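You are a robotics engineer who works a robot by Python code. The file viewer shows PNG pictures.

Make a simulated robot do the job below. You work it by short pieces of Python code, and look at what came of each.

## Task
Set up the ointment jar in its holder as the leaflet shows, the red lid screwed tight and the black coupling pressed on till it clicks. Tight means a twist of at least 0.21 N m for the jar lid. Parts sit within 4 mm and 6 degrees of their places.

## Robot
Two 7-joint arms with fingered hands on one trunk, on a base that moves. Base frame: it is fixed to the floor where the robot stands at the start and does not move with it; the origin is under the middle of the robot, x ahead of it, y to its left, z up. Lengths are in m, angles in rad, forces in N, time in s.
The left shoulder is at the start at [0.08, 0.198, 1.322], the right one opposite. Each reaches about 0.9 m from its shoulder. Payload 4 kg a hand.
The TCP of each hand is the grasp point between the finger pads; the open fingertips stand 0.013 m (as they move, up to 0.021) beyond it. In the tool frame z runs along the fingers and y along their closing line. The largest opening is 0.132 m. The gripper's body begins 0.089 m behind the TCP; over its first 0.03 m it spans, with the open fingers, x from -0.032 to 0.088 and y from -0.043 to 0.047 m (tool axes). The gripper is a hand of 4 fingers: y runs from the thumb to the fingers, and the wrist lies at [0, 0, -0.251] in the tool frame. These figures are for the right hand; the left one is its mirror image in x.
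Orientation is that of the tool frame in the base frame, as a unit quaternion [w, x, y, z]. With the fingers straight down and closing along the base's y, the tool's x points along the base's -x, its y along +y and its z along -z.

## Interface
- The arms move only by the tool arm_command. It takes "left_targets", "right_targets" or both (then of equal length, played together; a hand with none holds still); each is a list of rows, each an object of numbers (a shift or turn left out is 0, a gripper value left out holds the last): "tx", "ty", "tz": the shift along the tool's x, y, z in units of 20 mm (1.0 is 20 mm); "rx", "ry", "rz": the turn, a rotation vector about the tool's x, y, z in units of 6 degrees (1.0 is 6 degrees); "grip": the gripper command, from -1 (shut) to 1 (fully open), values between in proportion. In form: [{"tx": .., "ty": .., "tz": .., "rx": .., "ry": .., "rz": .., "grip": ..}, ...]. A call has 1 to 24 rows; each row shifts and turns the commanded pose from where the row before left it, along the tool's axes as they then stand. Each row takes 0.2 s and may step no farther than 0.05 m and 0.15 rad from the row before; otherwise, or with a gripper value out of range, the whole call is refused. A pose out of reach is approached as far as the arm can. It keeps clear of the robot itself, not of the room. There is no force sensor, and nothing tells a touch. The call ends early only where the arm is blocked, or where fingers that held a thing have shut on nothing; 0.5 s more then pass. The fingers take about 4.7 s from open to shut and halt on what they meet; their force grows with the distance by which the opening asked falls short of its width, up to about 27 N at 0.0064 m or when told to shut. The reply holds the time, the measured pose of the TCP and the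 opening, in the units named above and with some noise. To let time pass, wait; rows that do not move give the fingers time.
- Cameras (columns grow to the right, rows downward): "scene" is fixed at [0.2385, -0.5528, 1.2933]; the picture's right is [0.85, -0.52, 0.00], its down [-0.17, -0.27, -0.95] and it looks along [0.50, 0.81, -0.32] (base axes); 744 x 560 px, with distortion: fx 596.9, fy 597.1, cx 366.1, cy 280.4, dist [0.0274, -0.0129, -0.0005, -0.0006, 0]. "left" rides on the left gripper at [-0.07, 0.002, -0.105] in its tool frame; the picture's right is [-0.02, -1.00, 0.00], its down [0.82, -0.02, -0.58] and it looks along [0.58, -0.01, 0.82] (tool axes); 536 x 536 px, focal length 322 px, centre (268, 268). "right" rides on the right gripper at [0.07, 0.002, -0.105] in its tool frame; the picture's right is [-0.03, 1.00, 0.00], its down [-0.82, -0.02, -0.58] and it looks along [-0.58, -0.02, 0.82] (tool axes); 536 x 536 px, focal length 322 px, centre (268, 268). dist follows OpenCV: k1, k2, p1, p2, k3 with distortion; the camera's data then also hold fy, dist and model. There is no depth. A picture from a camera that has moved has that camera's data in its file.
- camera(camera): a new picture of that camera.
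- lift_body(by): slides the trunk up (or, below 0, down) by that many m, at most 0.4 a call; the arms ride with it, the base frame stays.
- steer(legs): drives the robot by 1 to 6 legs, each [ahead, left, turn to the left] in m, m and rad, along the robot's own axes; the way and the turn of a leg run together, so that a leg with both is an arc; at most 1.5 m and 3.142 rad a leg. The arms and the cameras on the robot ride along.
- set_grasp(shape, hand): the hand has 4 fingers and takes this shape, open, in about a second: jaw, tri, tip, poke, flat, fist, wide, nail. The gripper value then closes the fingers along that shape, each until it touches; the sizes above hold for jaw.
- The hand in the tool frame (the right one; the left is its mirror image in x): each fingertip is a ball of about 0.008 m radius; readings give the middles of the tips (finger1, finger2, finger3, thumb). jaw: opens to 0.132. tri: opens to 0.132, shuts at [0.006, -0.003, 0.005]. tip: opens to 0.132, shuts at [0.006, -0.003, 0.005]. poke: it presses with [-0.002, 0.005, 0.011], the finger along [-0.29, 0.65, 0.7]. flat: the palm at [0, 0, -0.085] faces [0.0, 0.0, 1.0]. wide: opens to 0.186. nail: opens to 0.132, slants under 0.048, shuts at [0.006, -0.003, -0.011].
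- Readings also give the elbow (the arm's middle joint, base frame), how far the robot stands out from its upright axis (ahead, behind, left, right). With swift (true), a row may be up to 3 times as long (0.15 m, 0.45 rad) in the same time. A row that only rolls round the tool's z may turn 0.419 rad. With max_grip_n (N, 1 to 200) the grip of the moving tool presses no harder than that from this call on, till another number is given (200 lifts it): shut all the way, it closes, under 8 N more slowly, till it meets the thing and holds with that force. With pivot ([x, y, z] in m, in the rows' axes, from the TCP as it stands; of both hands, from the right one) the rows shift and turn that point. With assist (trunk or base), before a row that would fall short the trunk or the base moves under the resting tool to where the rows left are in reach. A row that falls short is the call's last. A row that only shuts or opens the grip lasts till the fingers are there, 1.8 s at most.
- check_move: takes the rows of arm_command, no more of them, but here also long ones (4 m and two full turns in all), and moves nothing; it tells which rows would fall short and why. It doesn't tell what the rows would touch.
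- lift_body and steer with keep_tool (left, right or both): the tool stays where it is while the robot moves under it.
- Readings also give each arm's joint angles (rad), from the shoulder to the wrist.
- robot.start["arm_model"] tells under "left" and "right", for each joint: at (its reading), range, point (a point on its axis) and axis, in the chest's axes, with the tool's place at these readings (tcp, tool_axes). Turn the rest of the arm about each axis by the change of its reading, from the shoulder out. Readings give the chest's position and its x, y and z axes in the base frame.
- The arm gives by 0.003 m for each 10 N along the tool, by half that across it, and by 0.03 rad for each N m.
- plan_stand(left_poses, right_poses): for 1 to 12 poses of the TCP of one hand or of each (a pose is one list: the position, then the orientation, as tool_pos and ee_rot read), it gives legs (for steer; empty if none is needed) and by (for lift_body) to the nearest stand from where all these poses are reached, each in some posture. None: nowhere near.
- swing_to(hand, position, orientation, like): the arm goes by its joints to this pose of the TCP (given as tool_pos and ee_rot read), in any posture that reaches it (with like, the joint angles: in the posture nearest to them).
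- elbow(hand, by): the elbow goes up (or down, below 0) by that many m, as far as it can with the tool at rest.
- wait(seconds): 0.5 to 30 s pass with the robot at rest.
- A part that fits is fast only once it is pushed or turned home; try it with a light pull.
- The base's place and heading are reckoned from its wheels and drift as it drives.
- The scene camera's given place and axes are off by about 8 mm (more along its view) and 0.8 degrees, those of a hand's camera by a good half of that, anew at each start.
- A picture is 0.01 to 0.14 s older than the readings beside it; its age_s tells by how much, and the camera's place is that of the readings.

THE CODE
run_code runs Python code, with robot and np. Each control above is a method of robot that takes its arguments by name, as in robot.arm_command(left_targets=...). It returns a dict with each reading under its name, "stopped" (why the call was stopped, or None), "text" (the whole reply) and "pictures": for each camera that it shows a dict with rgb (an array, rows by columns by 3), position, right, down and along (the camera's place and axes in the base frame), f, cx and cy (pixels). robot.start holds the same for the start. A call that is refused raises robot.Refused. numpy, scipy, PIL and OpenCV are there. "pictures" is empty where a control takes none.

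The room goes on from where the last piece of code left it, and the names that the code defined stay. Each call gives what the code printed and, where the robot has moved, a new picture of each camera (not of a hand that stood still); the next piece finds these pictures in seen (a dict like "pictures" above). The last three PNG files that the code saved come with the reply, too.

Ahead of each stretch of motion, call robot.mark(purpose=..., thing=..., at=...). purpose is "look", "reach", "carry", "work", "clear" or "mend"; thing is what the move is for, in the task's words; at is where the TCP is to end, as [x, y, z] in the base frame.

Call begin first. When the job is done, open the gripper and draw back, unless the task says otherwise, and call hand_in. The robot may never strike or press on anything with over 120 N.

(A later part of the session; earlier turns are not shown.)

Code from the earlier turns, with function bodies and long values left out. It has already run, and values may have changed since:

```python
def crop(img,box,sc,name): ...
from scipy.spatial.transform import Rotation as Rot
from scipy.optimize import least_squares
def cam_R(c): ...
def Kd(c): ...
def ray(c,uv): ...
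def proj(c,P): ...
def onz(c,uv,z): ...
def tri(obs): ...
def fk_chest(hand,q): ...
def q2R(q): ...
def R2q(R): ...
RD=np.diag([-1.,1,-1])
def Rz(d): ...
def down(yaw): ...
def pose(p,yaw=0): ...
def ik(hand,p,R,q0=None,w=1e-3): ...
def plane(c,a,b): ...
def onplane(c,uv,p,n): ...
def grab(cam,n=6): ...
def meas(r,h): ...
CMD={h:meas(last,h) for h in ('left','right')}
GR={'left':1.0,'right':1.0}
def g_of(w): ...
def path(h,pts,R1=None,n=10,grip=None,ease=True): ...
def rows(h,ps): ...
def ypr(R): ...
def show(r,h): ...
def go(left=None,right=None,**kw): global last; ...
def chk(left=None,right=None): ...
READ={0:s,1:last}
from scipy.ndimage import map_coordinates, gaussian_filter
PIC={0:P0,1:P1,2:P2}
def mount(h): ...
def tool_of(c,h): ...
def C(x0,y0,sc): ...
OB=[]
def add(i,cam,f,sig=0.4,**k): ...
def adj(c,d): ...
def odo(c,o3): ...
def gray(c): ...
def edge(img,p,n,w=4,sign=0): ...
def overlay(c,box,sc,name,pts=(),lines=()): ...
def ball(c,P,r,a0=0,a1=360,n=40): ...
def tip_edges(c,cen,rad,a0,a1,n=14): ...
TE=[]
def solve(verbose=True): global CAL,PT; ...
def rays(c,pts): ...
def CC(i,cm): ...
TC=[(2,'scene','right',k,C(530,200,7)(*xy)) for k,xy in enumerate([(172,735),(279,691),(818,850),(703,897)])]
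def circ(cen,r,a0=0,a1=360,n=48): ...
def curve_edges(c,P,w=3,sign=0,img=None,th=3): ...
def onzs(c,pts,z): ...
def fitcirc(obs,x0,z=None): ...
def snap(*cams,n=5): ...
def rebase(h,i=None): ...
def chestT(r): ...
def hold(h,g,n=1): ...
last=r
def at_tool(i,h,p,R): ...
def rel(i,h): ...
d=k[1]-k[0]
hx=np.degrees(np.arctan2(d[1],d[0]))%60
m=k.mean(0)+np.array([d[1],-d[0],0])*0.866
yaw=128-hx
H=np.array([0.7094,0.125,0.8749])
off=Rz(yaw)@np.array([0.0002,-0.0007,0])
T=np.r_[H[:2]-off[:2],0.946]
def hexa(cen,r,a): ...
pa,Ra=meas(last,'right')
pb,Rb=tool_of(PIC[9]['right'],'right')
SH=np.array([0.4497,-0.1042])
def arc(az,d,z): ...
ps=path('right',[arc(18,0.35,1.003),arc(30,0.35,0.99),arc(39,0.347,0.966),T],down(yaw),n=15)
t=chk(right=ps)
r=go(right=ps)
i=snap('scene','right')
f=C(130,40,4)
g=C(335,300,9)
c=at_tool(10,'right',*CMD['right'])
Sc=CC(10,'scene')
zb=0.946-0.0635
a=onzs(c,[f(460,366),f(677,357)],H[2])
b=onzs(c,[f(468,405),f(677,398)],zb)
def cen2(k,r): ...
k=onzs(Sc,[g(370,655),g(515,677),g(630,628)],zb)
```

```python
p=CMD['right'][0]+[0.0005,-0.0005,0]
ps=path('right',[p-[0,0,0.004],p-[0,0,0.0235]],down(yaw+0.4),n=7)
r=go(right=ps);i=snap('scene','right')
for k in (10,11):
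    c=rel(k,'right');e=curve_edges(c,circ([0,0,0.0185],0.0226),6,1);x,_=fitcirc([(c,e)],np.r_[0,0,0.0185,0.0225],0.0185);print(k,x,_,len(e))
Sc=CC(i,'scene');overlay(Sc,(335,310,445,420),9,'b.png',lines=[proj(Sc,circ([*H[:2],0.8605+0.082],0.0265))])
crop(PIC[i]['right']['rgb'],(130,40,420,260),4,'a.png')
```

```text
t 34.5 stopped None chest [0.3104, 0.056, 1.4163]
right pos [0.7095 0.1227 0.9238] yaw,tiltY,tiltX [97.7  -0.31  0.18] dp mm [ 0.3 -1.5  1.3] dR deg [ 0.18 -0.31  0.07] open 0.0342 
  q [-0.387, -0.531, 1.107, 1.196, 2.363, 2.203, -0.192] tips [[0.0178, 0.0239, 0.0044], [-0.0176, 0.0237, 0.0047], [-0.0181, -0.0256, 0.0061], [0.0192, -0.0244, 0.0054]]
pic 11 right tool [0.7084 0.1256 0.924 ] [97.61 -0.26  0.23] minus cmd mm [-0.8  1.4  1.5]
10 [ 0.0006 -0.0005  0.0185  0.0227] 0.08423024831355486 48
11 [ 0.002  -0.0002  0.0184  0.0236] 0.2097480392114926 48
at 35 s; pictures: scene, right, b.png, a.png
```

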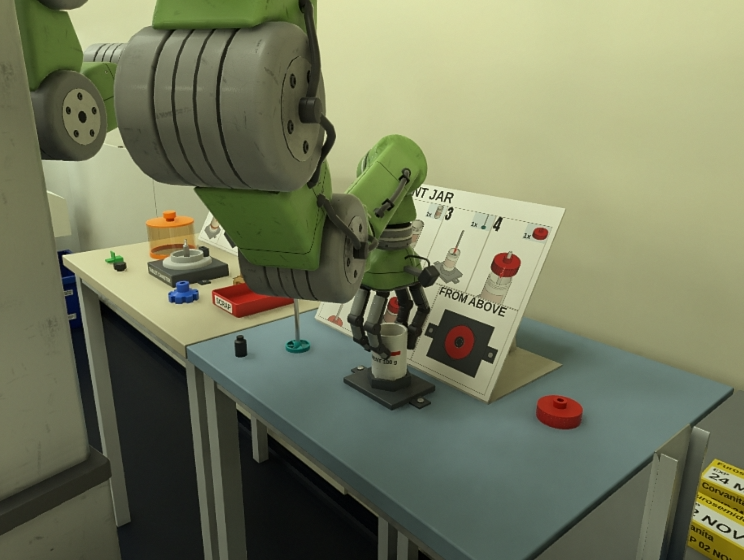

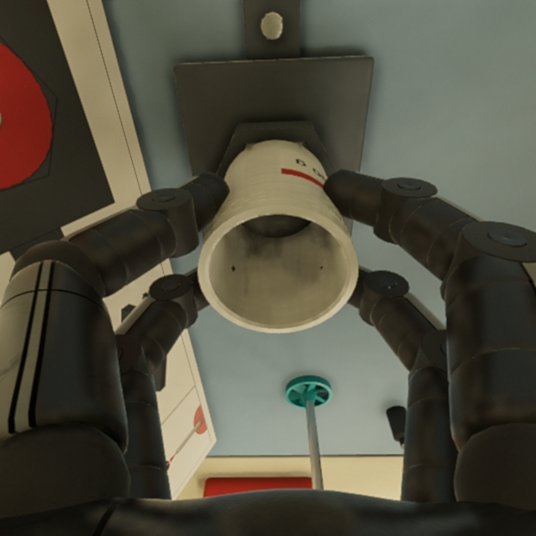

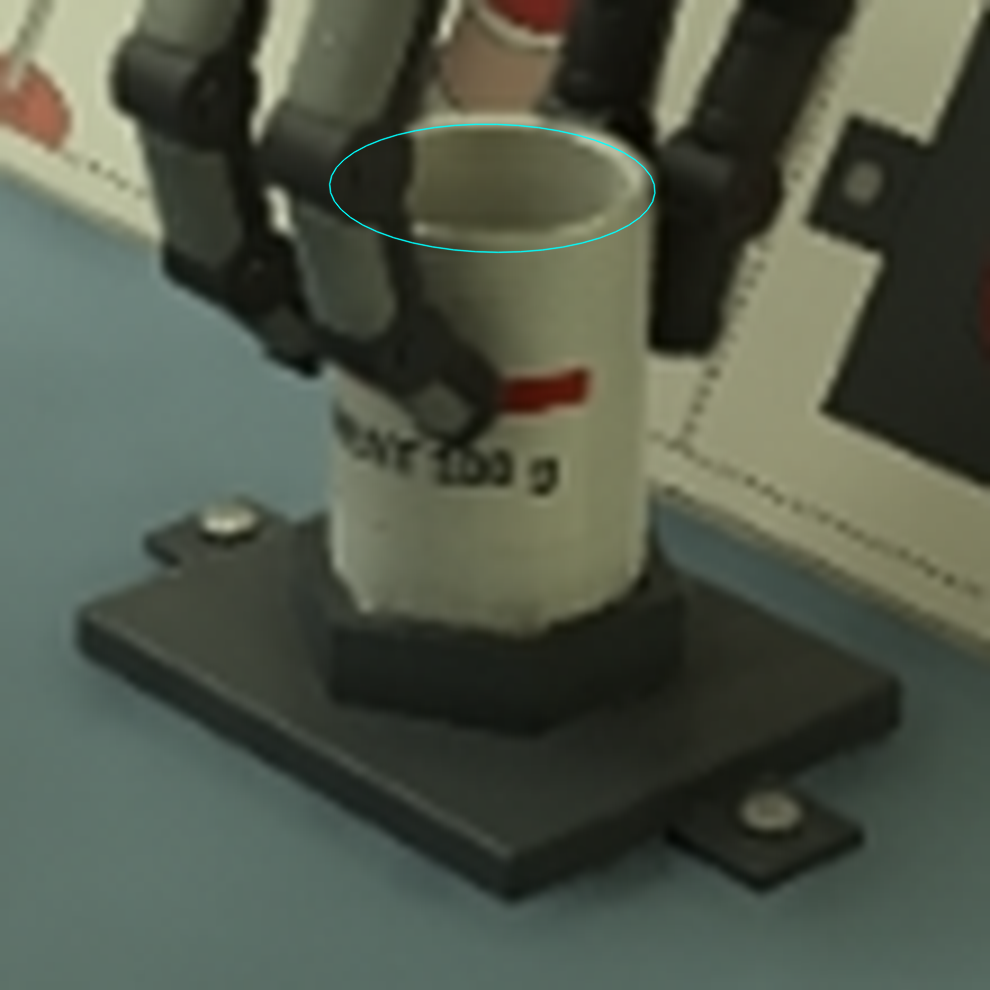

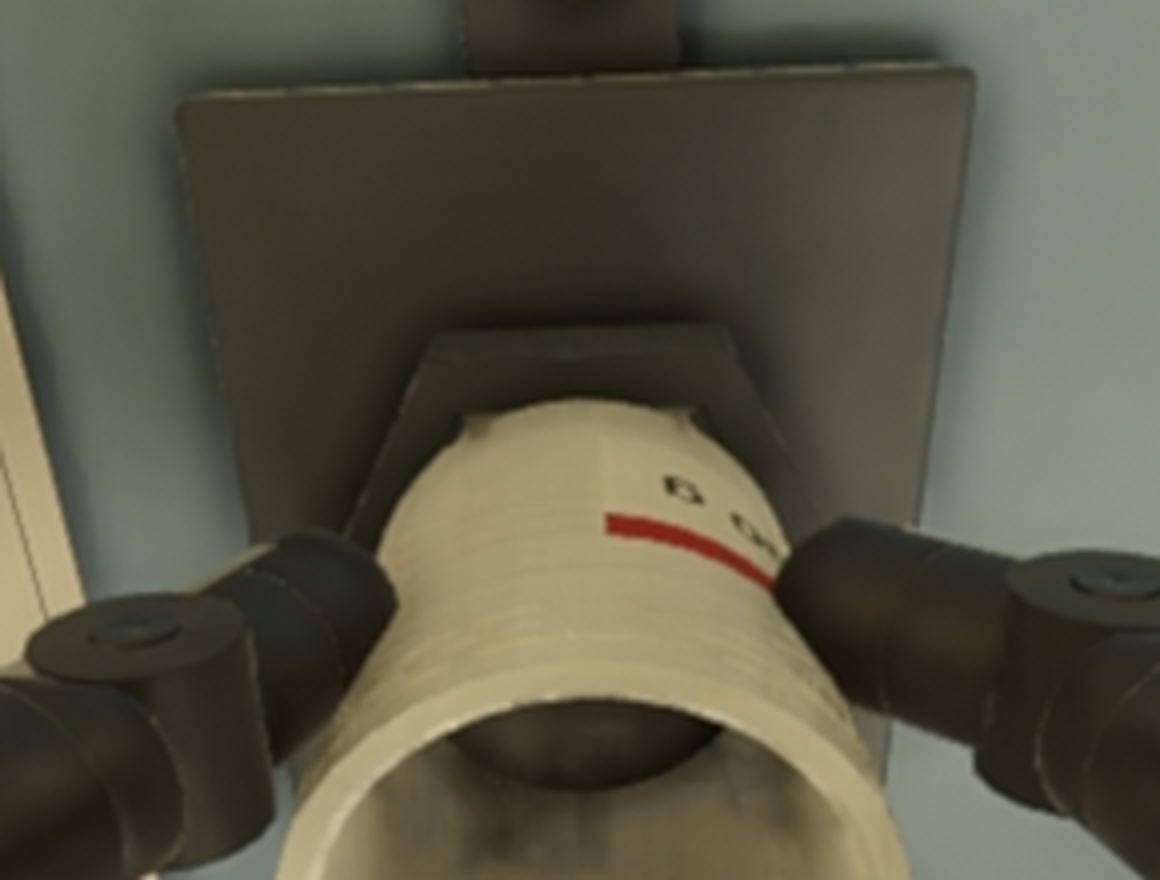

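```python
add(10,'right',C(190,330,5),wheel=(591,218),cTop=(1055,449),lBL=(157,457))
add(10,'right',C(0,0,3.2),sR=(857,80),pBR=(578,197),pFR=(1148,162),rBL=(410,597),dC=(27,329))
add(10,'right',C(130,40,4),iBR=(460,366),iFR=(677,357))
add(1,'right',C(210,0,6),iBR=(447,438),iFR=(490,192))
def solve(verbose=True):
    global CAL,PT,PN
    names=sorted({o[2] for o in OB if sum(x[2]==o[2] for x in OB)>1})
    views=sorted({(o[0],o[1]) for o in OB if o[1]!='scene'})
    X0=[tri([(PIC[i][cm],uv) for i,cm,n,uv,_ in OB if n==nm])[0] for nm in names];nv=6*len(views)
    def unpack(x): return dict(scene=x[0:6],right=x[6:12],left=x[12:18],odo=x[18:21],r=0.008+x[21]),dict(zip(names,x[22+nv:].reshape(-1,3))),dict(zip(views,x[22:22+nv].reshape(-1,6)))
    def f(x,det=False):
        cal,pt,pn=unpack(x);res=[];cc={}
        def cam(i,cm):
            if (i,cm) not in cc:
                c=adj(PIC[i][cm],cal[cm]+pn.get((i,cm),0))
                cc[i,cm]=odo(c,cal['odo']) if (i==0 and cm!='scene') else c
            return cc[i,cm]
        for i,cm,n,uv,sg in OB:
            if n in pt:
                e=proj(cam(i,cm),pt[n])[0]-uv;res+=list(e/sg)
                if det and np.abs(e).max()>0.6: print(i,cm,n,e.round(2))
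        for i,cm,h,k,pts in TE:
            p,R=tool_of(PIC[i][h],h);P=p+R@np.array(READ[i][h+'_fingertips'][k]);c=adj(PIC[i][cm],cal[cm])
            e=np.linalg.norm(np.cross(P-c['position'],rays(c,pts)),axis=1)-cal['r']
            res+=list(e/0.0006/np.sqrt(len(e)/3))
        for i,cm,h,k,uv in TC:
            p,R=tool_of(PIC[i][h],h);P=p+R@np.array(READ[i][h+'_fingertips'][k])
            res+=list((proj(cam(i,cm),P)[0]-uv)/1.0)
        hz=[pt[n][2] for n in('HF','HFR','HBR','HB','HBL','HFL','iBR','iFR')];res+=list((np.array(hz)-np.mean(hz))/0.0002)
        res+=[(pt['sR'][2]-pt['sL'][2])/0.0002,(pt['tFL'][2]-pt['j1'][2])/0.001,(pt['j2'][2]-pt['j1'][2])/0.0002,(pt['dL'][2]-pt['dR'][2])/0.0002]
        res+=list(x[0:3]/[0.01,0.01,0.015])+list(x[3:6]/0.015)+list(x[6:9]/0.005)+list(x[9:12]/0.008)+list(x[12:15]/0.005)+list(x[15:18]/0.008)+list(x[18:21]/[0.006,0.006,0.01])+[x[21]/0.0004]
        for v in pn.values(): res+=list(v[:3]/0.0008)+list(v[3:]/0.002)
        return np.array(res)
    r=least_squares(f,np.r_[np.zeros(22+nv),np.ravel(X0)],x_scale=1e-3,loss='soft_l1',max_nfev=40)
    CAL,PT,PN=unpack(r.x)
    if verbose:
        f(r.x,True);print(CAL);print({k:v.round(4).tolist() for k,v in PT.items()})
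solve()
def CC(i,cm): return adj(PIC[i][cm],CAL[cm]+PN.get((i,cm),0))
H=np.mean([PT[n] for n in('HF','HFR','HBR','HB','HBL','HFL')],0);print('H',H)
def zat(c,uv,xy):
    o,v=ray(c,uv);t=((np.array(xy)-o[:2])@v[:2])/(v[:2]@v[:2]);return o+t*v
Sc=CC(1,'scene');print('stirrer top',zat(Sc,C(220,260,5)(376,97),PT['wheel'][:2]))
c=CC(10,'right');f=C(190,330,5)
print('wheel d',np.linalg.norm(np.diff(onzs(c,[f(478,218),f(704,215)],PT['wheel'][2]),axis=0)))
a,b=zat(c,f(611,620),PT['wheel'][:2]),zat(c,f(664,620),PT['wheel'][:2]);print('shaft',a,b,np.linalg.norm(a-b))
a,b=zat(c,f(961,300),PT['cTop'][:2]),zat(c,f(1050,290),PT['cTop'][:2]);print('coupl',a,b,np.linalg.norm(a-b))
c=rel(11,'right');print('floor rel',zat(c,C(130,40,4)(583,791),[0.023,0]))
```

```text
1 scene HF [-1.28  1.74]
1 scene HFR [-0.5   2.56]
1 scene HBR [0.15 2.91]
1 scene HB [0.08 1.97]
1 scene HFL [-0.53  2.45]
1 scene sL [ 0.04 -0.67]
1 scene j2 [-0.72  0.01]
1 scene tFL [ 0.69 -1.15]
1 right pBR [-0.66  0.13]
1 right dC [ 0.73 -0.09]
1 scene HBL [-1.04  2.56]
1 right iBR [ 1.41 -0.08]
1 right iFR [ 1.51 -0.12]
{'scene': array([ 0.0022,  0.0014,  0.0053, -0.0009,  0.0049,  0.0013]), 'right': array([-0.0039,  0.0057,  0.0051, -0.0009,  0.0027, -0.0037]), 'left': array([-0.0058,  0.0024,  0.0011, -0.003 , -0.0037,  0.0008]), 'odo': array([-0.0026,  0.0006, -0.0017]), 'r': np.float64(0.0078123353464498125)}
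{'HB': [0.7371, 0.1307, 0.8668], 'HBL': [0.7143, 0.1584, 0.8665], 'HBR': [0.7233, 0.0963, 0.8667], 'HF': [0.6669, 0.1196, 0.8668], 'HFL': [0.68, 0.1525, 0.8668], 'HFR': [0.6891, 0.0921, 0.8668], 'cTop': [0.5509, 0.3508, 0.8802], 'dC': [0.811, 0.0932, 0.9076], 'dL': [0.802, 0.1522, 0.9076], 'dR': [0.8202, 0.0333, 0.9076], 'hole': [0.8534, -0.0718, 0.8734], 'iBR': [0.7193, 0.1037, 0.8671], 'iFR': [0.6907, 0.0996, 0.8668], 'j1': [0.9787, -0.0535, 0.847], 'j2': [0.9736, -0.0781, 0.847], 'j3': [0.9937, -0.0958, 0.8483], 'lBL': [0.7277, 0.4222, 0.8515], 'pBR': [0.7539, 0.0763, 0.856], 'pFL': [0.6492, 0.1717, 0.8545], 'pFR': [0.6656, 0.0626, 0.8557], 'rBL': [0.7836, 0.1389, 0.8721], 'rBR': [0.7986, 0.0412, 0.8723], 'rTL': [0.8237, 0.1444, 0.9427], 'rTR': [0.8381, 0.0472, 0.9428], 'sL': [0.6916, 0.1912, 0.8534], 'sR': [0.7118, 0.0571, 0.8534], 'stand': [0.983, 0.0327, 0.8495], 'tFL': [0.4826, 0.4348, 0.8465], 'tRB': [0.7248, 0.0495, 0.8502], 'tRF': [0.7019, 0.0458, 0.8495], 'wheel': [0.6444, 0.324, 0.8531]}
H [0.7018 0.1249 0.8668]
stirrer top [0.6442 0.3241 0.9729]
wheel d 0.04419911488940503
shaft [0.6493 0.3252 0.9276] [0.6413 0.3232 0.9282] 0.008305521081089296
coupl [0.5582 0.3546 0.8454] [0.5425 0.3458 0.8479] 0.018190320167965544
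floor rel [ 0.023   0.     -0.0457]
at 35 s; pictures: none, as the robot has not moved
```

```python
import scipy.optimize as so
_ls=so.least_squares
def least_squares(f,x0,**k):
    if k.get('max_nfev')==40:
        r=_ls(f,x0,method='lm');print('cost',r.cost,len(r.fun),len(x0),'sd',np.sqrt(np.diag(np.linalg.inv(r.jac.T@r.jac)))[:12]);return r
    return _ls(f,x0,**k)
solve()
H=np.mean([PT[n] for n in('HF','HFR','HBR','HB','HBL','HFL')],0);print('H',H)
Sc=CC(1,'scene');print('stirrer top',zat(Sc,C(220,260,5)(376,97),PT['wheel'][:2]))
c=CC(10,'right');f=C(190,330,5)
print('wheel d',np.linalg.norm(np.diff(onzs(c,[f(478,218),f(704,215)],PT['wheel'][2]),axis=0)))
a,b=zat(c,f(611,620),PT['wheel'][:2]),zat(c,f(664,620),PT['wheel'][:2]);print('shaft',a,b,np.linalg.norm(a-b))
a,b=zat(c,f(961,300),PT['cTop'][:2]),zat(c,f(1050,290),PT['cTop'][:2]);print('coupl',a,b,np.linalg.norm(a-b))
print(PN)
```

```text
cost 33.564036993595074 348 151 sd [0.0029 0.0031 0.0023 0.0035 0.0033 0.0019 0.0005 0.0004 0.0006 0.0021
 0.003  0.0021]
1 scene HF [-0.66 -0.68]
1 scene tFL [ 0.41 -0.6 ]
1 scene HBL [-0.77  0.25]
{'scene': array([0.0031, 0.0005, 0.0171, 0.0019, 0.0115, 0.0038]), 'right': array([-0.0037,  0.0053,  0.0051, -0.0058,  0.0002,  0.0004]), 'left': array([-0.0013, -0.0007, -0.0029, -0.0031, -0.0041,  0.0046]), 'odo': array([ 0.0039,  0.0034, -0.0013]), 'r': np.float64(0.007779044446865128)}
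{'HB': [0.743, 0.1294, 0.8751], 'HBL': [0.721, 0.1565, 0.8751], 'HBR': [0.7295, 0.0961, 0.8752], 'HF': [0.6746, 0.1188, 0.875], 'HFL': [0.6875, 0.151, 0.8751], 'HFR': [0.6961, 0.0921, 0.8751], 'cTop': [0.5611, 0.3494, 0.8842], 'dC': [0.8163, 0.0925, 0.9107], 'dL': [0.8079, 0.1512, 0.911], 'dR': [0.8251, 0.0333, 0.911], 'hole': [0.8577, -0.0709, 0.877], 'iBR': [0.7258, 0.1025, 0.8751], 'iFR': [0.6982, 0.0988, 0.8751], 'j1': [0.9826, -0.0532, 0.8507], 'j2': [0.9775, -0.0776, 0.8507], 'j3': [0.9976, -0.0951, 0.8515], 'lBL': [0.7365, 0.4196, 0.8559], 'pBR': [0.76, 0.0765, 0.8598], 'pFL': [0.6571, 0.1711, 0.8587], 'pFR': [0.6727, 0.0635, 0.8594], 'rBL': [0.7898, 0.1381, 0.8758], 'rBR': [0.8041, 0.0413, 0.876], 'rTL': [0.8293, 0.1433, 0.9457], 'rTR': [0.843, 0.0469, 0.9456], 'sL': [0.6991, 0.1904, 0.8569], 'sR': [0.7182, 0.0578, 0.8569], 'stand': [0.9874, 0.0325, 0.8534], 'tFL': [0.4936, 0.4328, 0.8504], 'tRB': [0.7311, 0.05, 0.8537], 'tRF': [0.7084, 0.0465, 0.8529], 'wheel': [0.6534, 0.3223, 0.8574]}
H [0.7086 0.124  0.8751]
stirrer top [0.6533 0.3224 0.976 ]
wheel d 0.0437221934118833
shaft [0.6581 0.3234 0.9309] [0.6501 0.3215 0.9315] 0.008228386977249428
coupl [0.5683 0.3531 0.8499] [0.5527 0.3445 0.8524] 0.017990298011670937
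{(0, 'left'): array([ 0.0003, -0.0002,  0.0001,  0.0004,  0.0007,  0.0004]), (0, 'right'): array([ 0.0004,  0.0002, -0.0004, -0.0002,  0.0012,  0.0004]), (1, 'left'): array([-0.0004,  0.0002, -0.0002, -0.0006, -0.0009, -0.0001]), (1, 'right'): array([ 0.    , -0.0005,  0.0002,  0.0008, -0.0006, -0.0007]), (2, 'right'): array([ 0.0004,  0.    ,  0.0003, -0.0003,  0.0005, -0.0001]), (10, 'right'): array([-0.0002, -0.0001, -0.0007, -0.0004, -0.0005,  0.0002])}
at 35 s; pictures: none, as the robot has not moved
```

```python
ST=np.array([0.6534,0.3223])
robot.mark(purpose="clear",thing="ointment jar",at=[0.709,0.124,0.975])
r=go(right=hold('right',g_of(0.07)))
robot.mark(purpose="reach",thing="stirrer",at=[*ST,0.945])
p=CMD['right'][0]
off=down(125)@np.array([0.006,-0.003,0]);T=np.r_[ST-off[:2],1.01]
ps=path('right',[p+[0,0,0.045],p+[-0.006,0.03,0.08],(0.675,0.25,1.02),T],down(125),n=16,grip=g_of(0.11))
R0_=CMD['right'][1]
t=chk(right=ps);assert t.startswith('every')
r=go(right=ps)
if not r['stopped']:
    r=robot.set_grasp(shape='tri',hand='right');last=r;GR['right']=1.0;show(r,'right')
i=snap('scene','right')
c=at_tool(i,'right',*CMD['right'])
overlay(c,(130,40,420,330),3.5,'a.png',lines=[proj(c,circ([*ST,0.8574],0.0215)),proj(c,circ([*ST,0.974],0.004))])
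crop(PIC[i]['scene']['rgb'],(220,200,450,420),5,'b.png')
```

```text
t 36.0 stopped None chest [0.3107, 0.0577, 1.4169]
right pos [0.71   0.1248 0.9215] yaw,tiltY,tiltX [97.7  -0.4   0.11] dp mm [ 0.8  0.6 -1. ] dR deg [ 0.11 -0.4   0.07] open 0.0702 
  q [-0.389, -0.527, 1.101, 1.194, 2.367, 2.197, -0.187] tips [[0.0184, 0.0423, 0.0047], [-0.0187, 0.0421, 0.0054], [-0.018, -0.0423, 0.0044], [0.0188, -0.0431, 0.0066]]
every row is in reach
right fingertips at the last pose, as now bent (base frame): [[0.622, 0.286, 1.005], [0.602, 0.316, 1.005], [0.671, 0.364, 1.005], [0.693, 0.335, 1.004]]
t 39.6 stopped None chest [0.3112, 0.0592, 1.4198]
right pos [0.6467 0.3266 1.01  ] yaw,tiltY,tiltX [125.07  -0.25  -0.26] dp mm [-0.8  1.1  0. ] dR deg [-0.26 -0.25  0.08] open 0.1079 
  q [-0.812, 0.019, 1.082, 0.763, 2.241, 2.375, -0.363] tips [[0.0187, 0.0632, 0.0051], [-0.0176, 0.0632, 0.0047], [-0.0177, -0.063, 0.0052], [0.0192, -0.0634, 0.0046]]
right pos [0.647  0.3267 1.0099] yaw,tiltY,tiltX [125.13  -0.41  -0.21] dp mm [-0.5  1.2 -0.1] dR deg [-0.21 -0.41  0.13] open 0.1312 
  q [-0.81, 0.019, 1.08, 0.766, 2.244, 2.374, -0.361] tips [[0.0181, 0.0737, 0.0052], [-0.0171, 0.0742, 0.0048], [-0.0173, -0.0742, 0.0053], [0.0193, -0.0731, 0.0046]]
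pic 12 right tool [0.6448 0.3276 1.0092] [125.02  -0.2   -0.26] minus cmd mm [-2.7  2.1 -0.8]
at 40 s; pictures: scene, right, a.png, b.png
```

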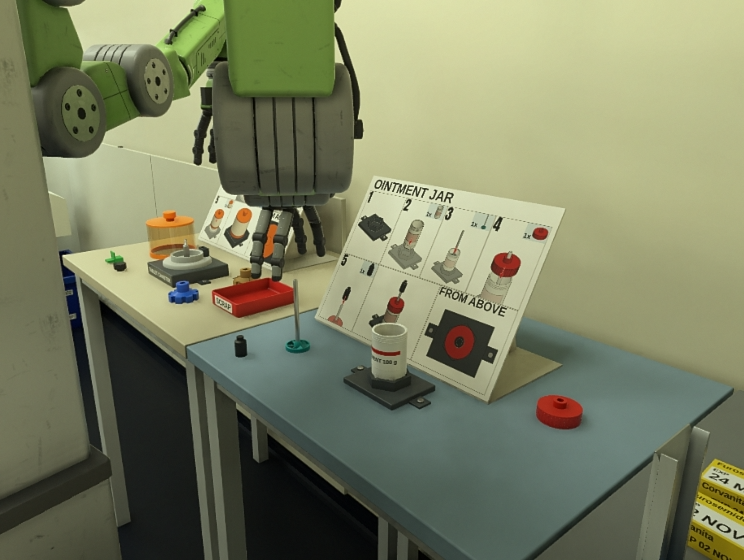

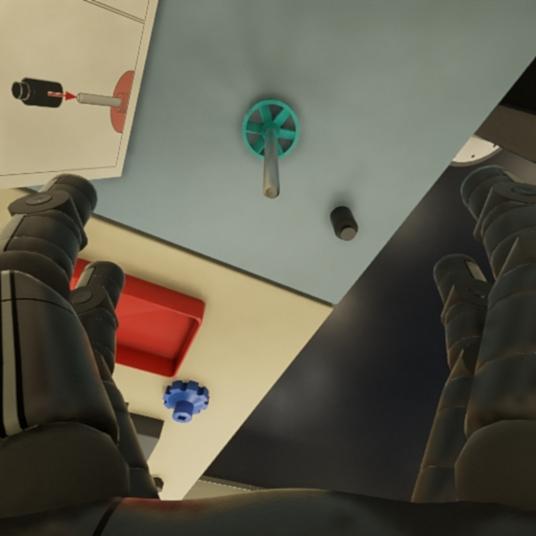

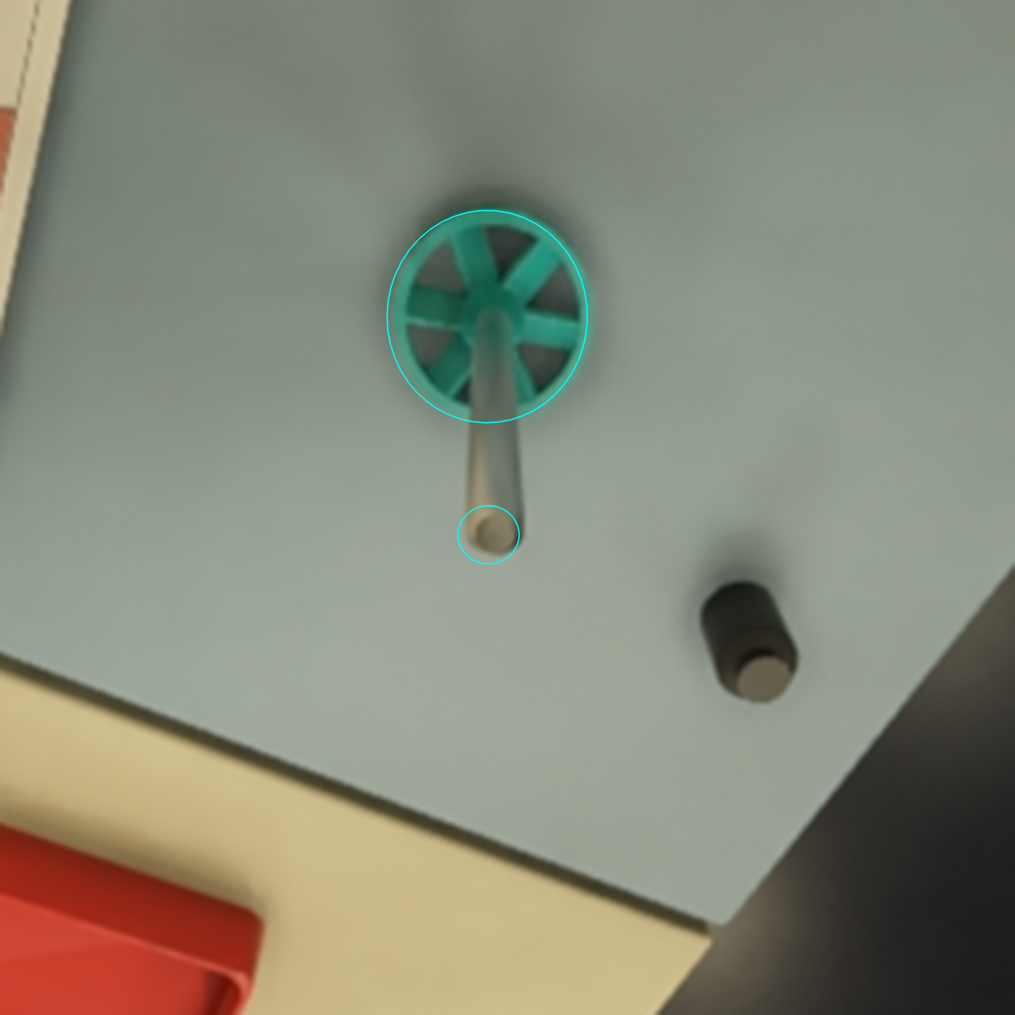

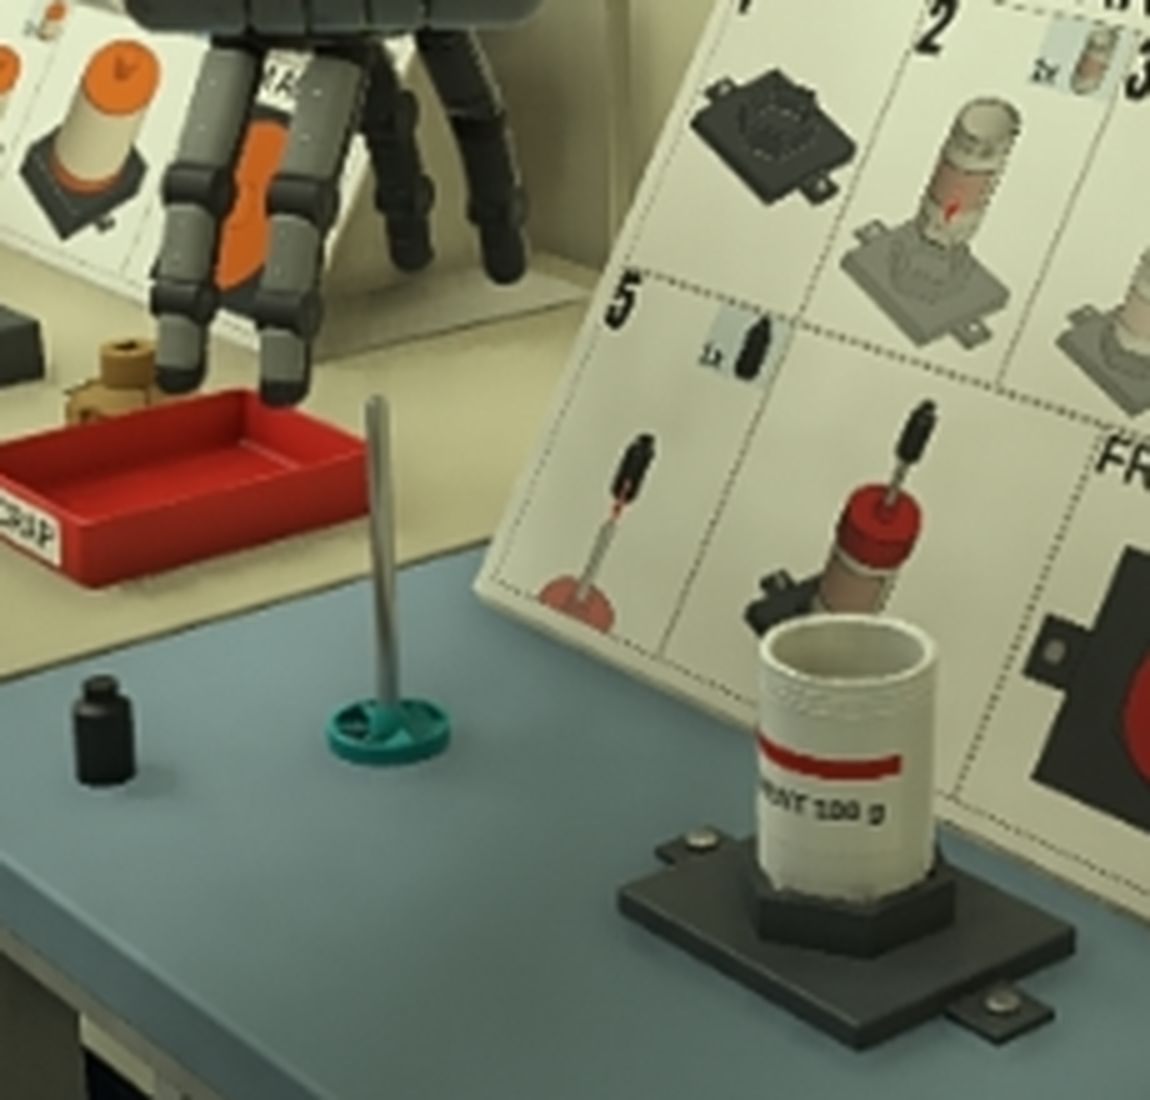

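```python
f=C(130,40,3.5);c=at_tool(12,'right',*CMD['right'])
print(onz(c,f(492,316),0.8574),onz(c,f(496,533),0.976),onz(c,f(763,678),0.8842))
add(12,'right',f,wheel=(492,316),cTop=(763,678),tFL=(725,927))
STc=onz(c,f(496,533),0.976)[:2]*0.7+0.3*onz(c,f(492,316),0.8574)[:2]
T=np.r_[STc-off[:2],0.95]
ps=path('right',[T],down(125),n=12,grip=g_of(0.03))
r=go(right=ps,max_grip_n=12);i=snap('scene','right')
crop(PIC[i]['right']['rgb'],(130,80,420,370),3.5,'a.png')
```

```text
[0.6531 0.3207 0.8574] [0.6532 0.3208 0.976 ] [0.5597 0.3468 0.8842]
t 43.3 stopped None chest [0.3111, 0.0589, 1.4198]
right pos [0.6471 0.3248 0.9492] yaw,tiltY,tiltX [125.13  -0.41  -0.21] dp mm [-0.1  0.8 -0.8] dR deg [-0.21 -0.41  0.13] open 0.0323 
  q [-0.812, 0.037, 0.901, 0.815, 2.37, 2.182, -0.234] tips [[0.018, 0.0253, 0.0052], [-0.0171, 0.024, 0.0056], [-0.0185, -0.0235, 0.0053], [0.0188, -0.0242, 0.0057]]
pic 13 right tool [0.6454 0.3258 0.9491] [124.99  -0.27  -0.3 ] minus cmd mm [-1.8  1.8 -0.9]
at 43 s; pictures: scene, right, a.png
```

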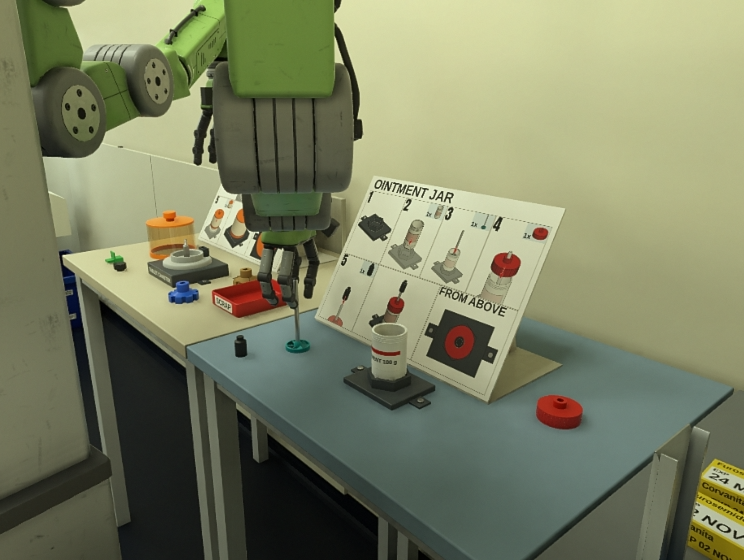

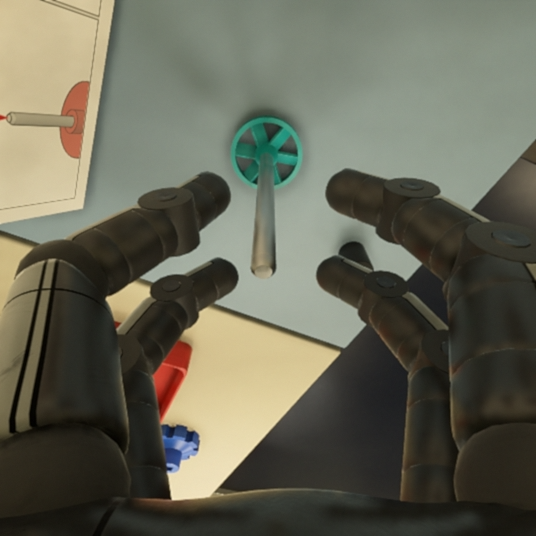

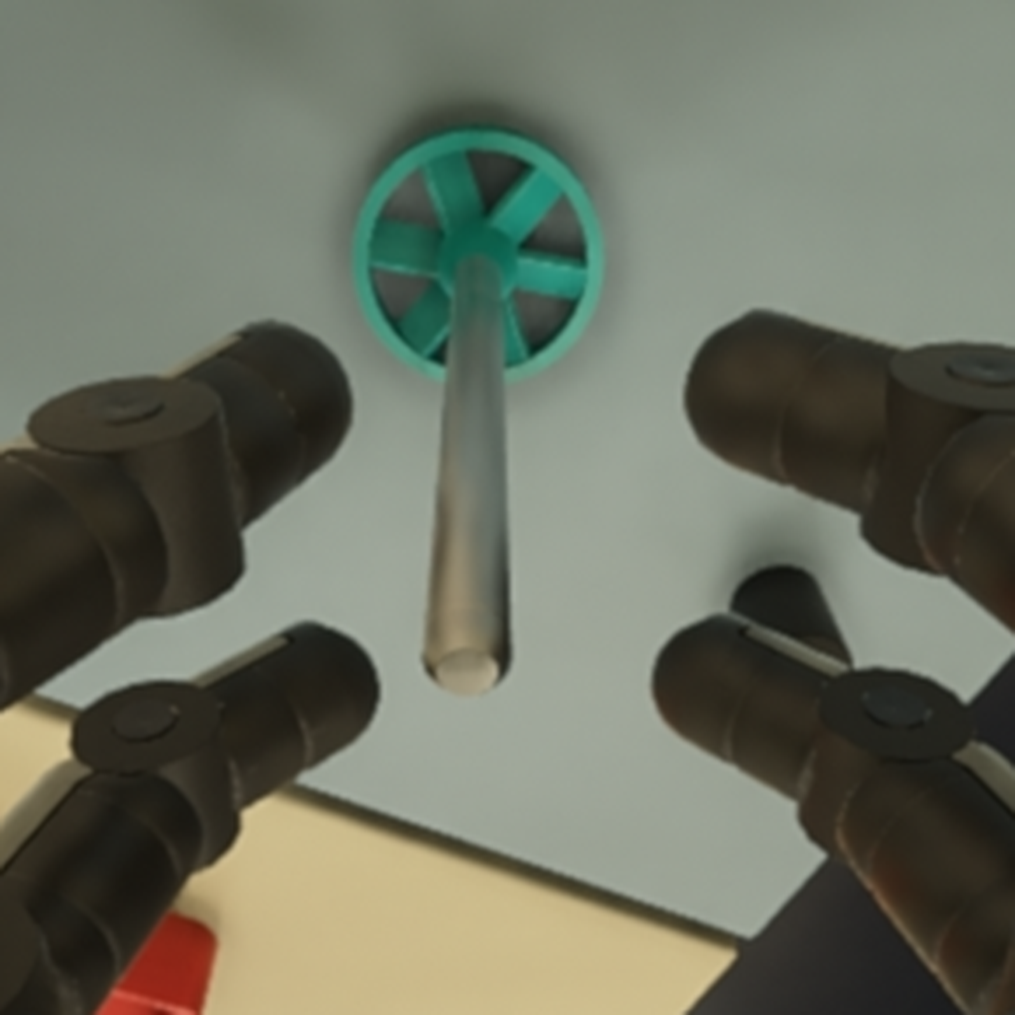

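```python
def fit_tip(c,pic,P0_,a0,a1,r=0.0078):
    img=gaussian_filter(gray(pic),0.6);P=np.array(P0_,float)
    for it in range(2):
        uv=ball(c,P,r,a0,a1,20);cen=proj(c,P)[0]
        e=np.array([edge(img,q,(q-cen)/np.linalg.norm(q-cen),4 if it==0 else 2,1)[0] for q in uv])
        v=rays(c,e)
        s_=_ls(lambda x:(np.linalg.norm(np.cross(np.r_[x,P[2]]-c['position'],v),axis=1)-r)*1e3,P[:2],loss='cauchy',f_scale=0.2,x_scale=1e-3)
        P=np.r_[s_.x,P[2]]
    return P,e
c=rel(13,'right');f=C(130,80,3.5);E=[]
for P,a0,a1 in [((-0.018,0.024,-0.005),125,265),((-0.018,-0.024,-0.005),-85,45)]:
    P,e=fit_tip(c,c,P,a0,a1);print('tip',P);E+=list(e)
Rt=down(125).T@(Rot.from_rotvec(np.radians([-0.25,-0.3,0])).as_matrix()@down(125))
print('top',onz(c,f(467,672),0.976-0.9492))
teal=lambda c:c['rgb'][...,1].astype(float)-c['rgb'][...,0]
w=onz(c,f(478,258),0.8574-0.9492)
e=curve_edges(c,circ(w,0.021,25,335),3,-1,teal(c));xw,_=fitcirc([(c,e)],np.r_[w,0.021],w[2]);print('wheel',w,xw)
overlay(c,(130,80,420,370),3.5,'a.png',pts=E+list(e))
c12=at_tool(12,'right',[0,0,0.0605],RD)
crop(PIC[13]['scene']['rgb'],(250,240,340,360),9,'b.png')
print(RD@Rt.T@RD.T@np.array([0,0,-0.1]))
```

```text
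tip [-0.0185  0.0251 -0.005 ]
tip [-0.0184 -0.0246 -0.005 ]
top [-0.0072 -0.0049  0.0268]
wheel [-0.0075 -0.0045 -0.0918] [-0.0062 -0.0045 -0.0907  0.0215]
[ 0.0007  0.0002 -0.1   ]
at 43 s; pictures: a.png, b.png
```

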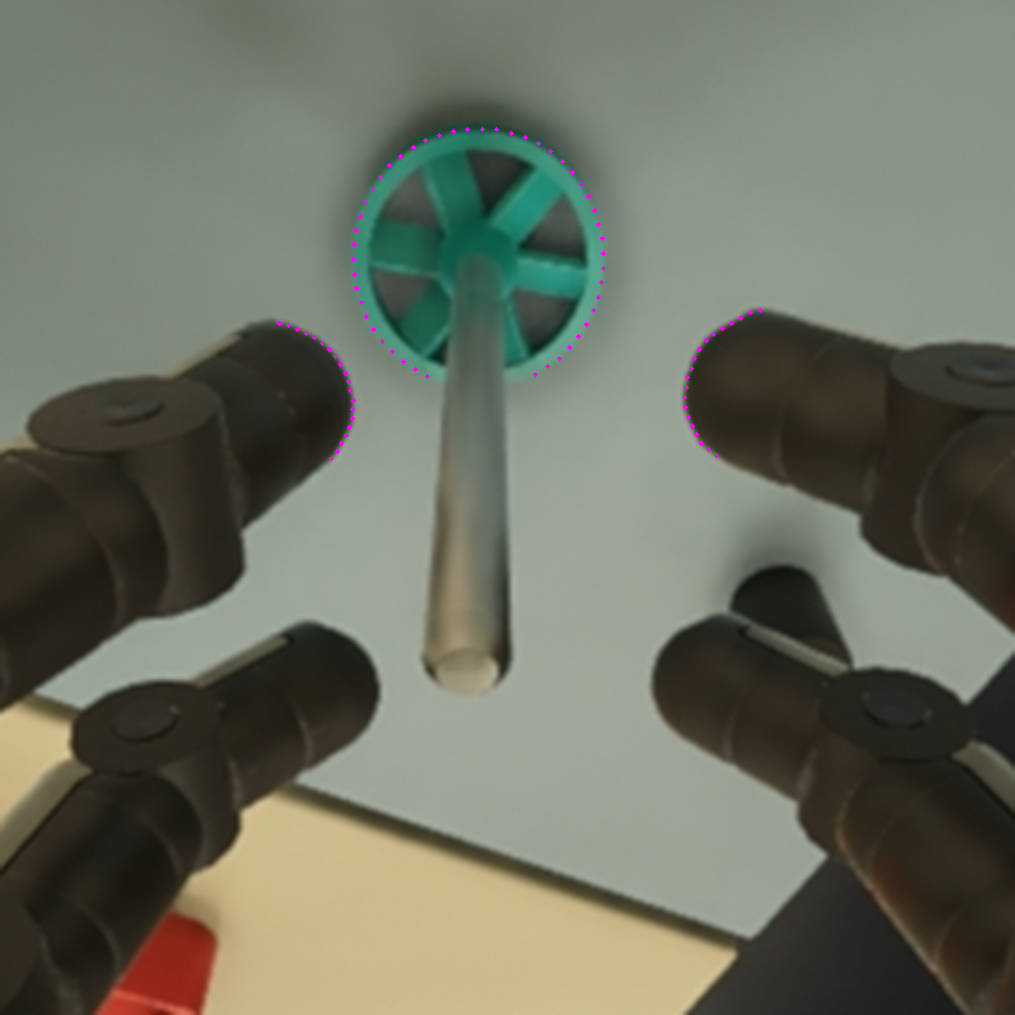

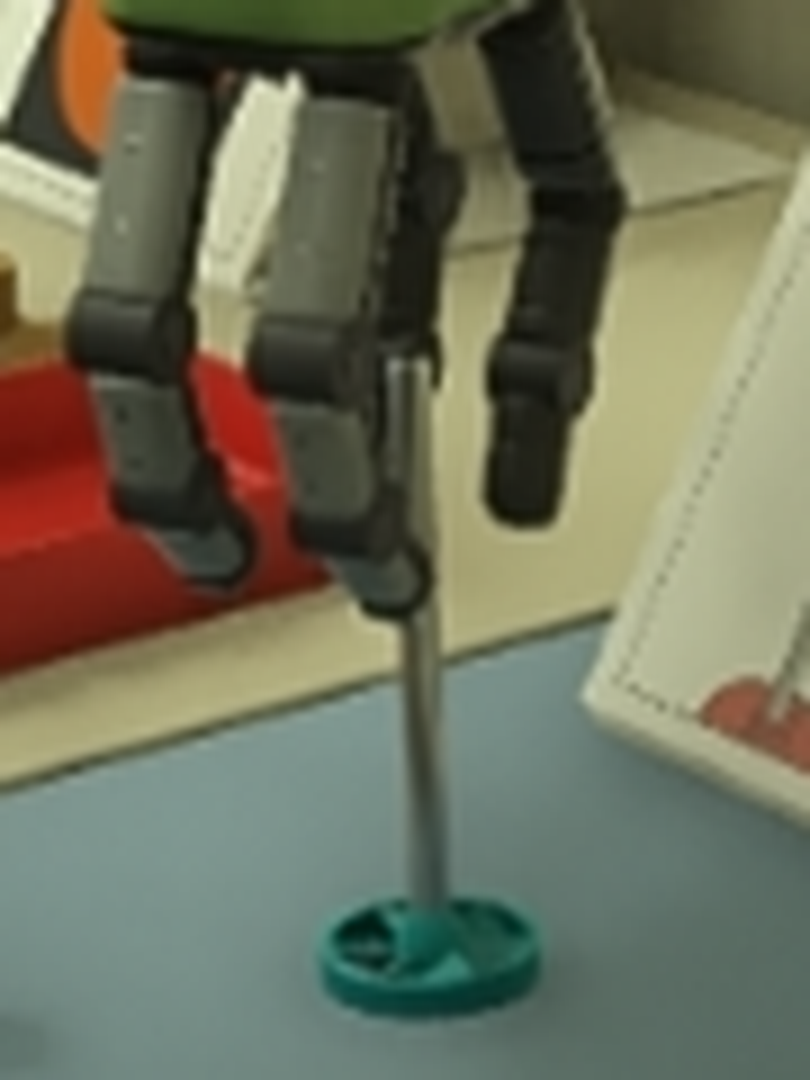

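```python
T=CMD['right'][0]+Rz(125)@np.array([0.0113,-0.005,0])
ps=path('right',[T],down(125),n=4,grip=g_of(0.016))
r=go(right=ps);i=snap('scene','right')
def shaft_meas(i,ztop,zw,guess=(-0.0184,0)):
    c=rel(i,'right');w=np.r_[guess,zw];x=np.r_[w,0.0213]
    for ww in (8,3):
        e=curve_edges(c,circ(np.r_[x[:2],zw],0.0213,70,290),ww,-1,teal(c));x,_=fitcirc([(c,e)],x,zw)
    print('wheel',x,_);return c,e,x
c,e,x=shaft_meas(i,0.0268,-0.0918);E=list(e)
for P,a0,a1 in [((-0.018,0.017,-0.005),125,265),((-0.018,-0.017,-0.005),-85,45)]:
    P,e=fit_tip(c,c,P,a0,a1);print('tip',P);E+=list(e)
overlay(c,(180,70,380,290),5,'a.png',pts=E,lines=[proj(c,circ([-0.0184,0.0002,0.0268],0.0024))])
crop(PIC[i]['scene']['rgb'],(250,240,340,360),9,'b.png')
```

```text
t 44.6 stopped None chest [0.3111, 0.059, 1.4198]
right pos [0.6452 0.3363 0.9491] yaw,tiltY,tiltX [125.07  -0.25  -0.26] dp mm [ 0.4  0.2 -0.9] dR deg [-0.26 -0.25  0.08] open 0.0165 
  q [-0.826, 0.093, 0.864, 0.785, 2.379, 2.164, -0.209] tips [[0.0179, 0.014, 0.0045], [-0.0171, 0.0136, 0.0045], [-0.018, -0.0136, 0.0038], [0.0175, -0.0156, 0.0035]]
pic 14 right tool [0.6434 0.3372 0.9483] [125.04  -0.34  -0.36] minus cmd mm [-1.5  1.  -1.7]
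wheel [-0.0172  0.0014 -0.0918  0.0214] 0.07040047909640315
tip [-0.018   0.0146 -0.005 ]
tip [-0.018  -0.0155 -0.005 ]
at 45 s; pictures: scene, right, a.png, b.png
```

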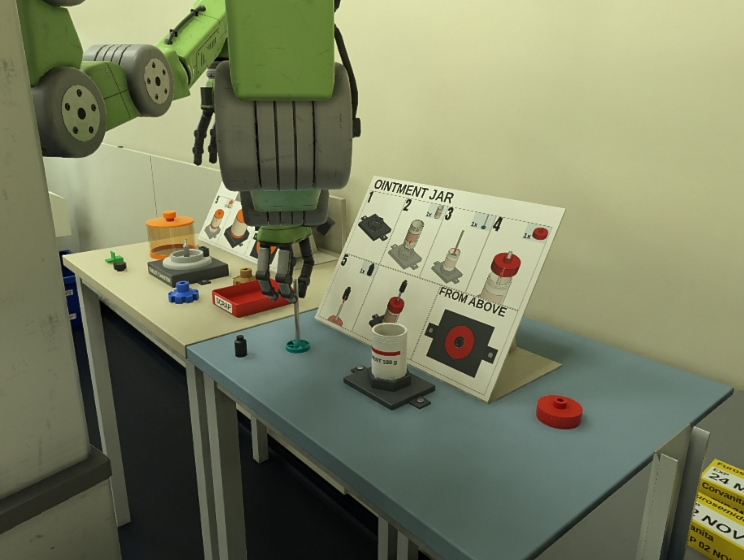

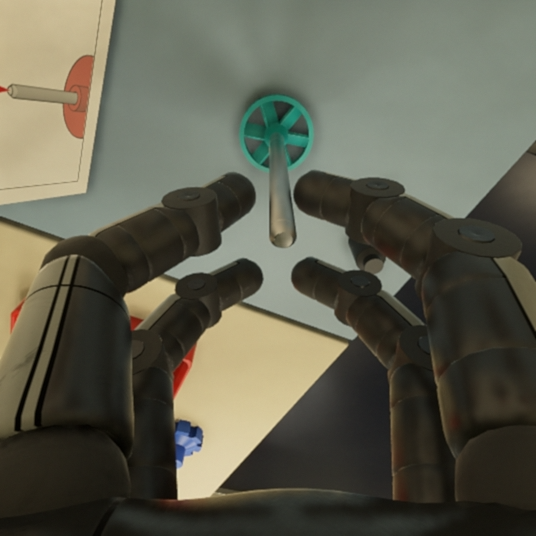

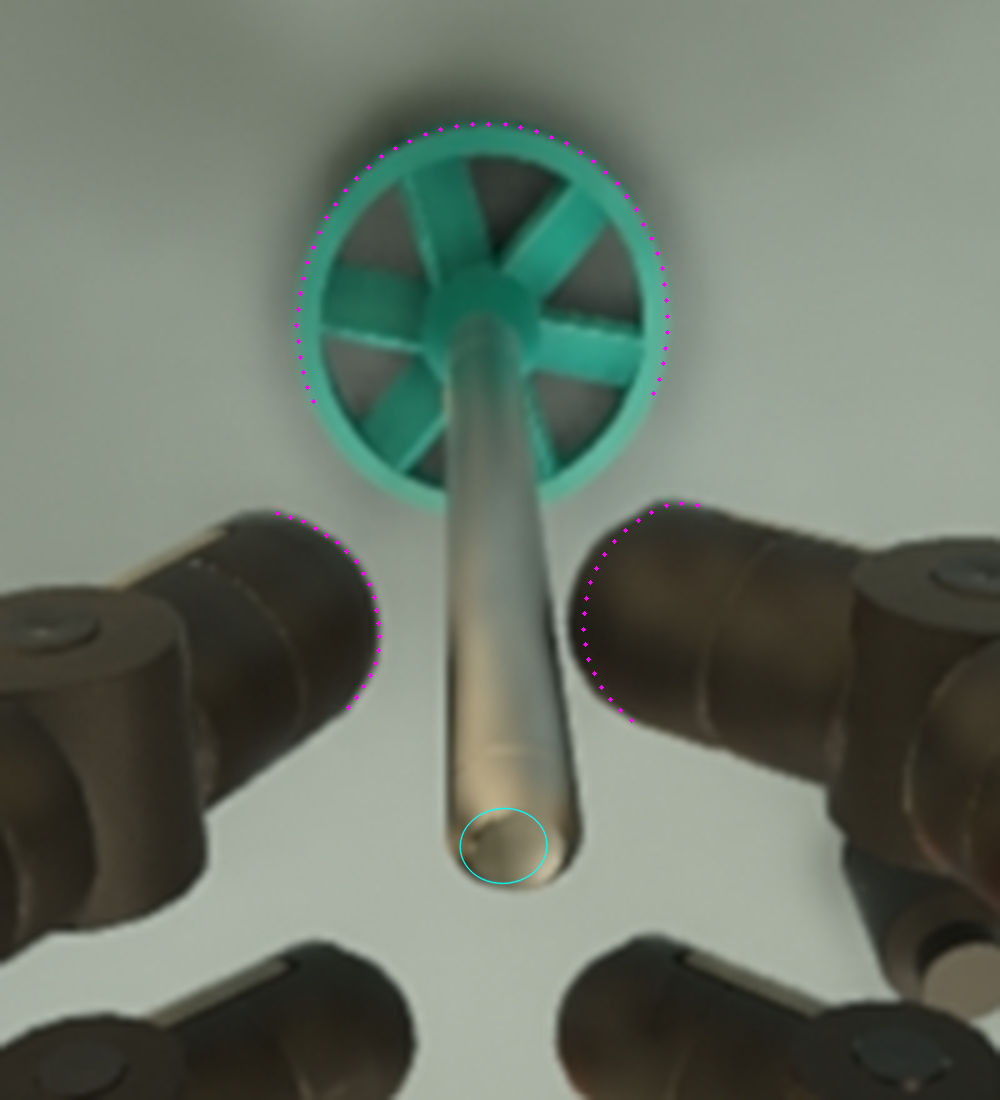

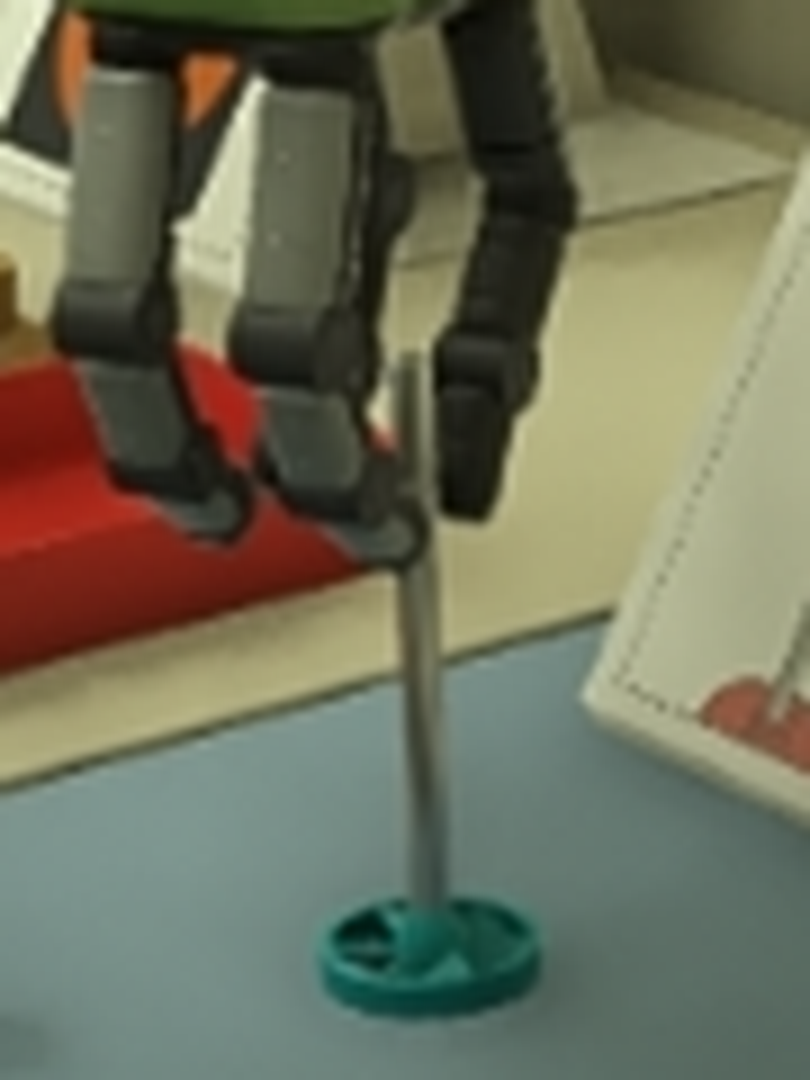

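```python
T=CMD['right'][0]+Rz(125)@np.array([0.0,0.0015,0])
r=go(right=[(T,down(125),None),(T,down(125),-1)],max_grip_n=7.5);i=snap('scene','right')
c,e,x=shaft_meas(i,0.0268,-0.0918)
overlay(c,(180,70,380,290),5,'a.png',pts=e,lines=[proj(c,circ([-0.018,0,0.0268],0.0024))])
```

```text
t 46.2 stopped None chest [0.3111, 0.0589, 1.4198]
right pos [0.6434 0.3371 0.949 ] yaw,tiltY,tiltX [125.13  -0.15  -0.21] dp mm [-0.2  1.8 -1. ] dR deg [-0.21 -0.15  0.13] open 0.0007 
  q [-0.827, 0.086, 0.867, 0.789, 2.379, 2.166, -0.209] tips [[0.0177, 0.0098, 0.005], [-0.0184, 0.005, 0.0039], [-0.0175, -0.0058, 0.0046], [0.0186, -0.0087, 0.0065]]
pic 15 right tool [0.6416 0.3375 0.9487] [125.01  -0.3   -0.25] minus cmd mm [-2.1  2.2 -1.3]
wheel [-0.0168  0.0006 -0.0918  0.0214] 0.07113480787414479
at 46 s; pictures: scene, right, a.png
```

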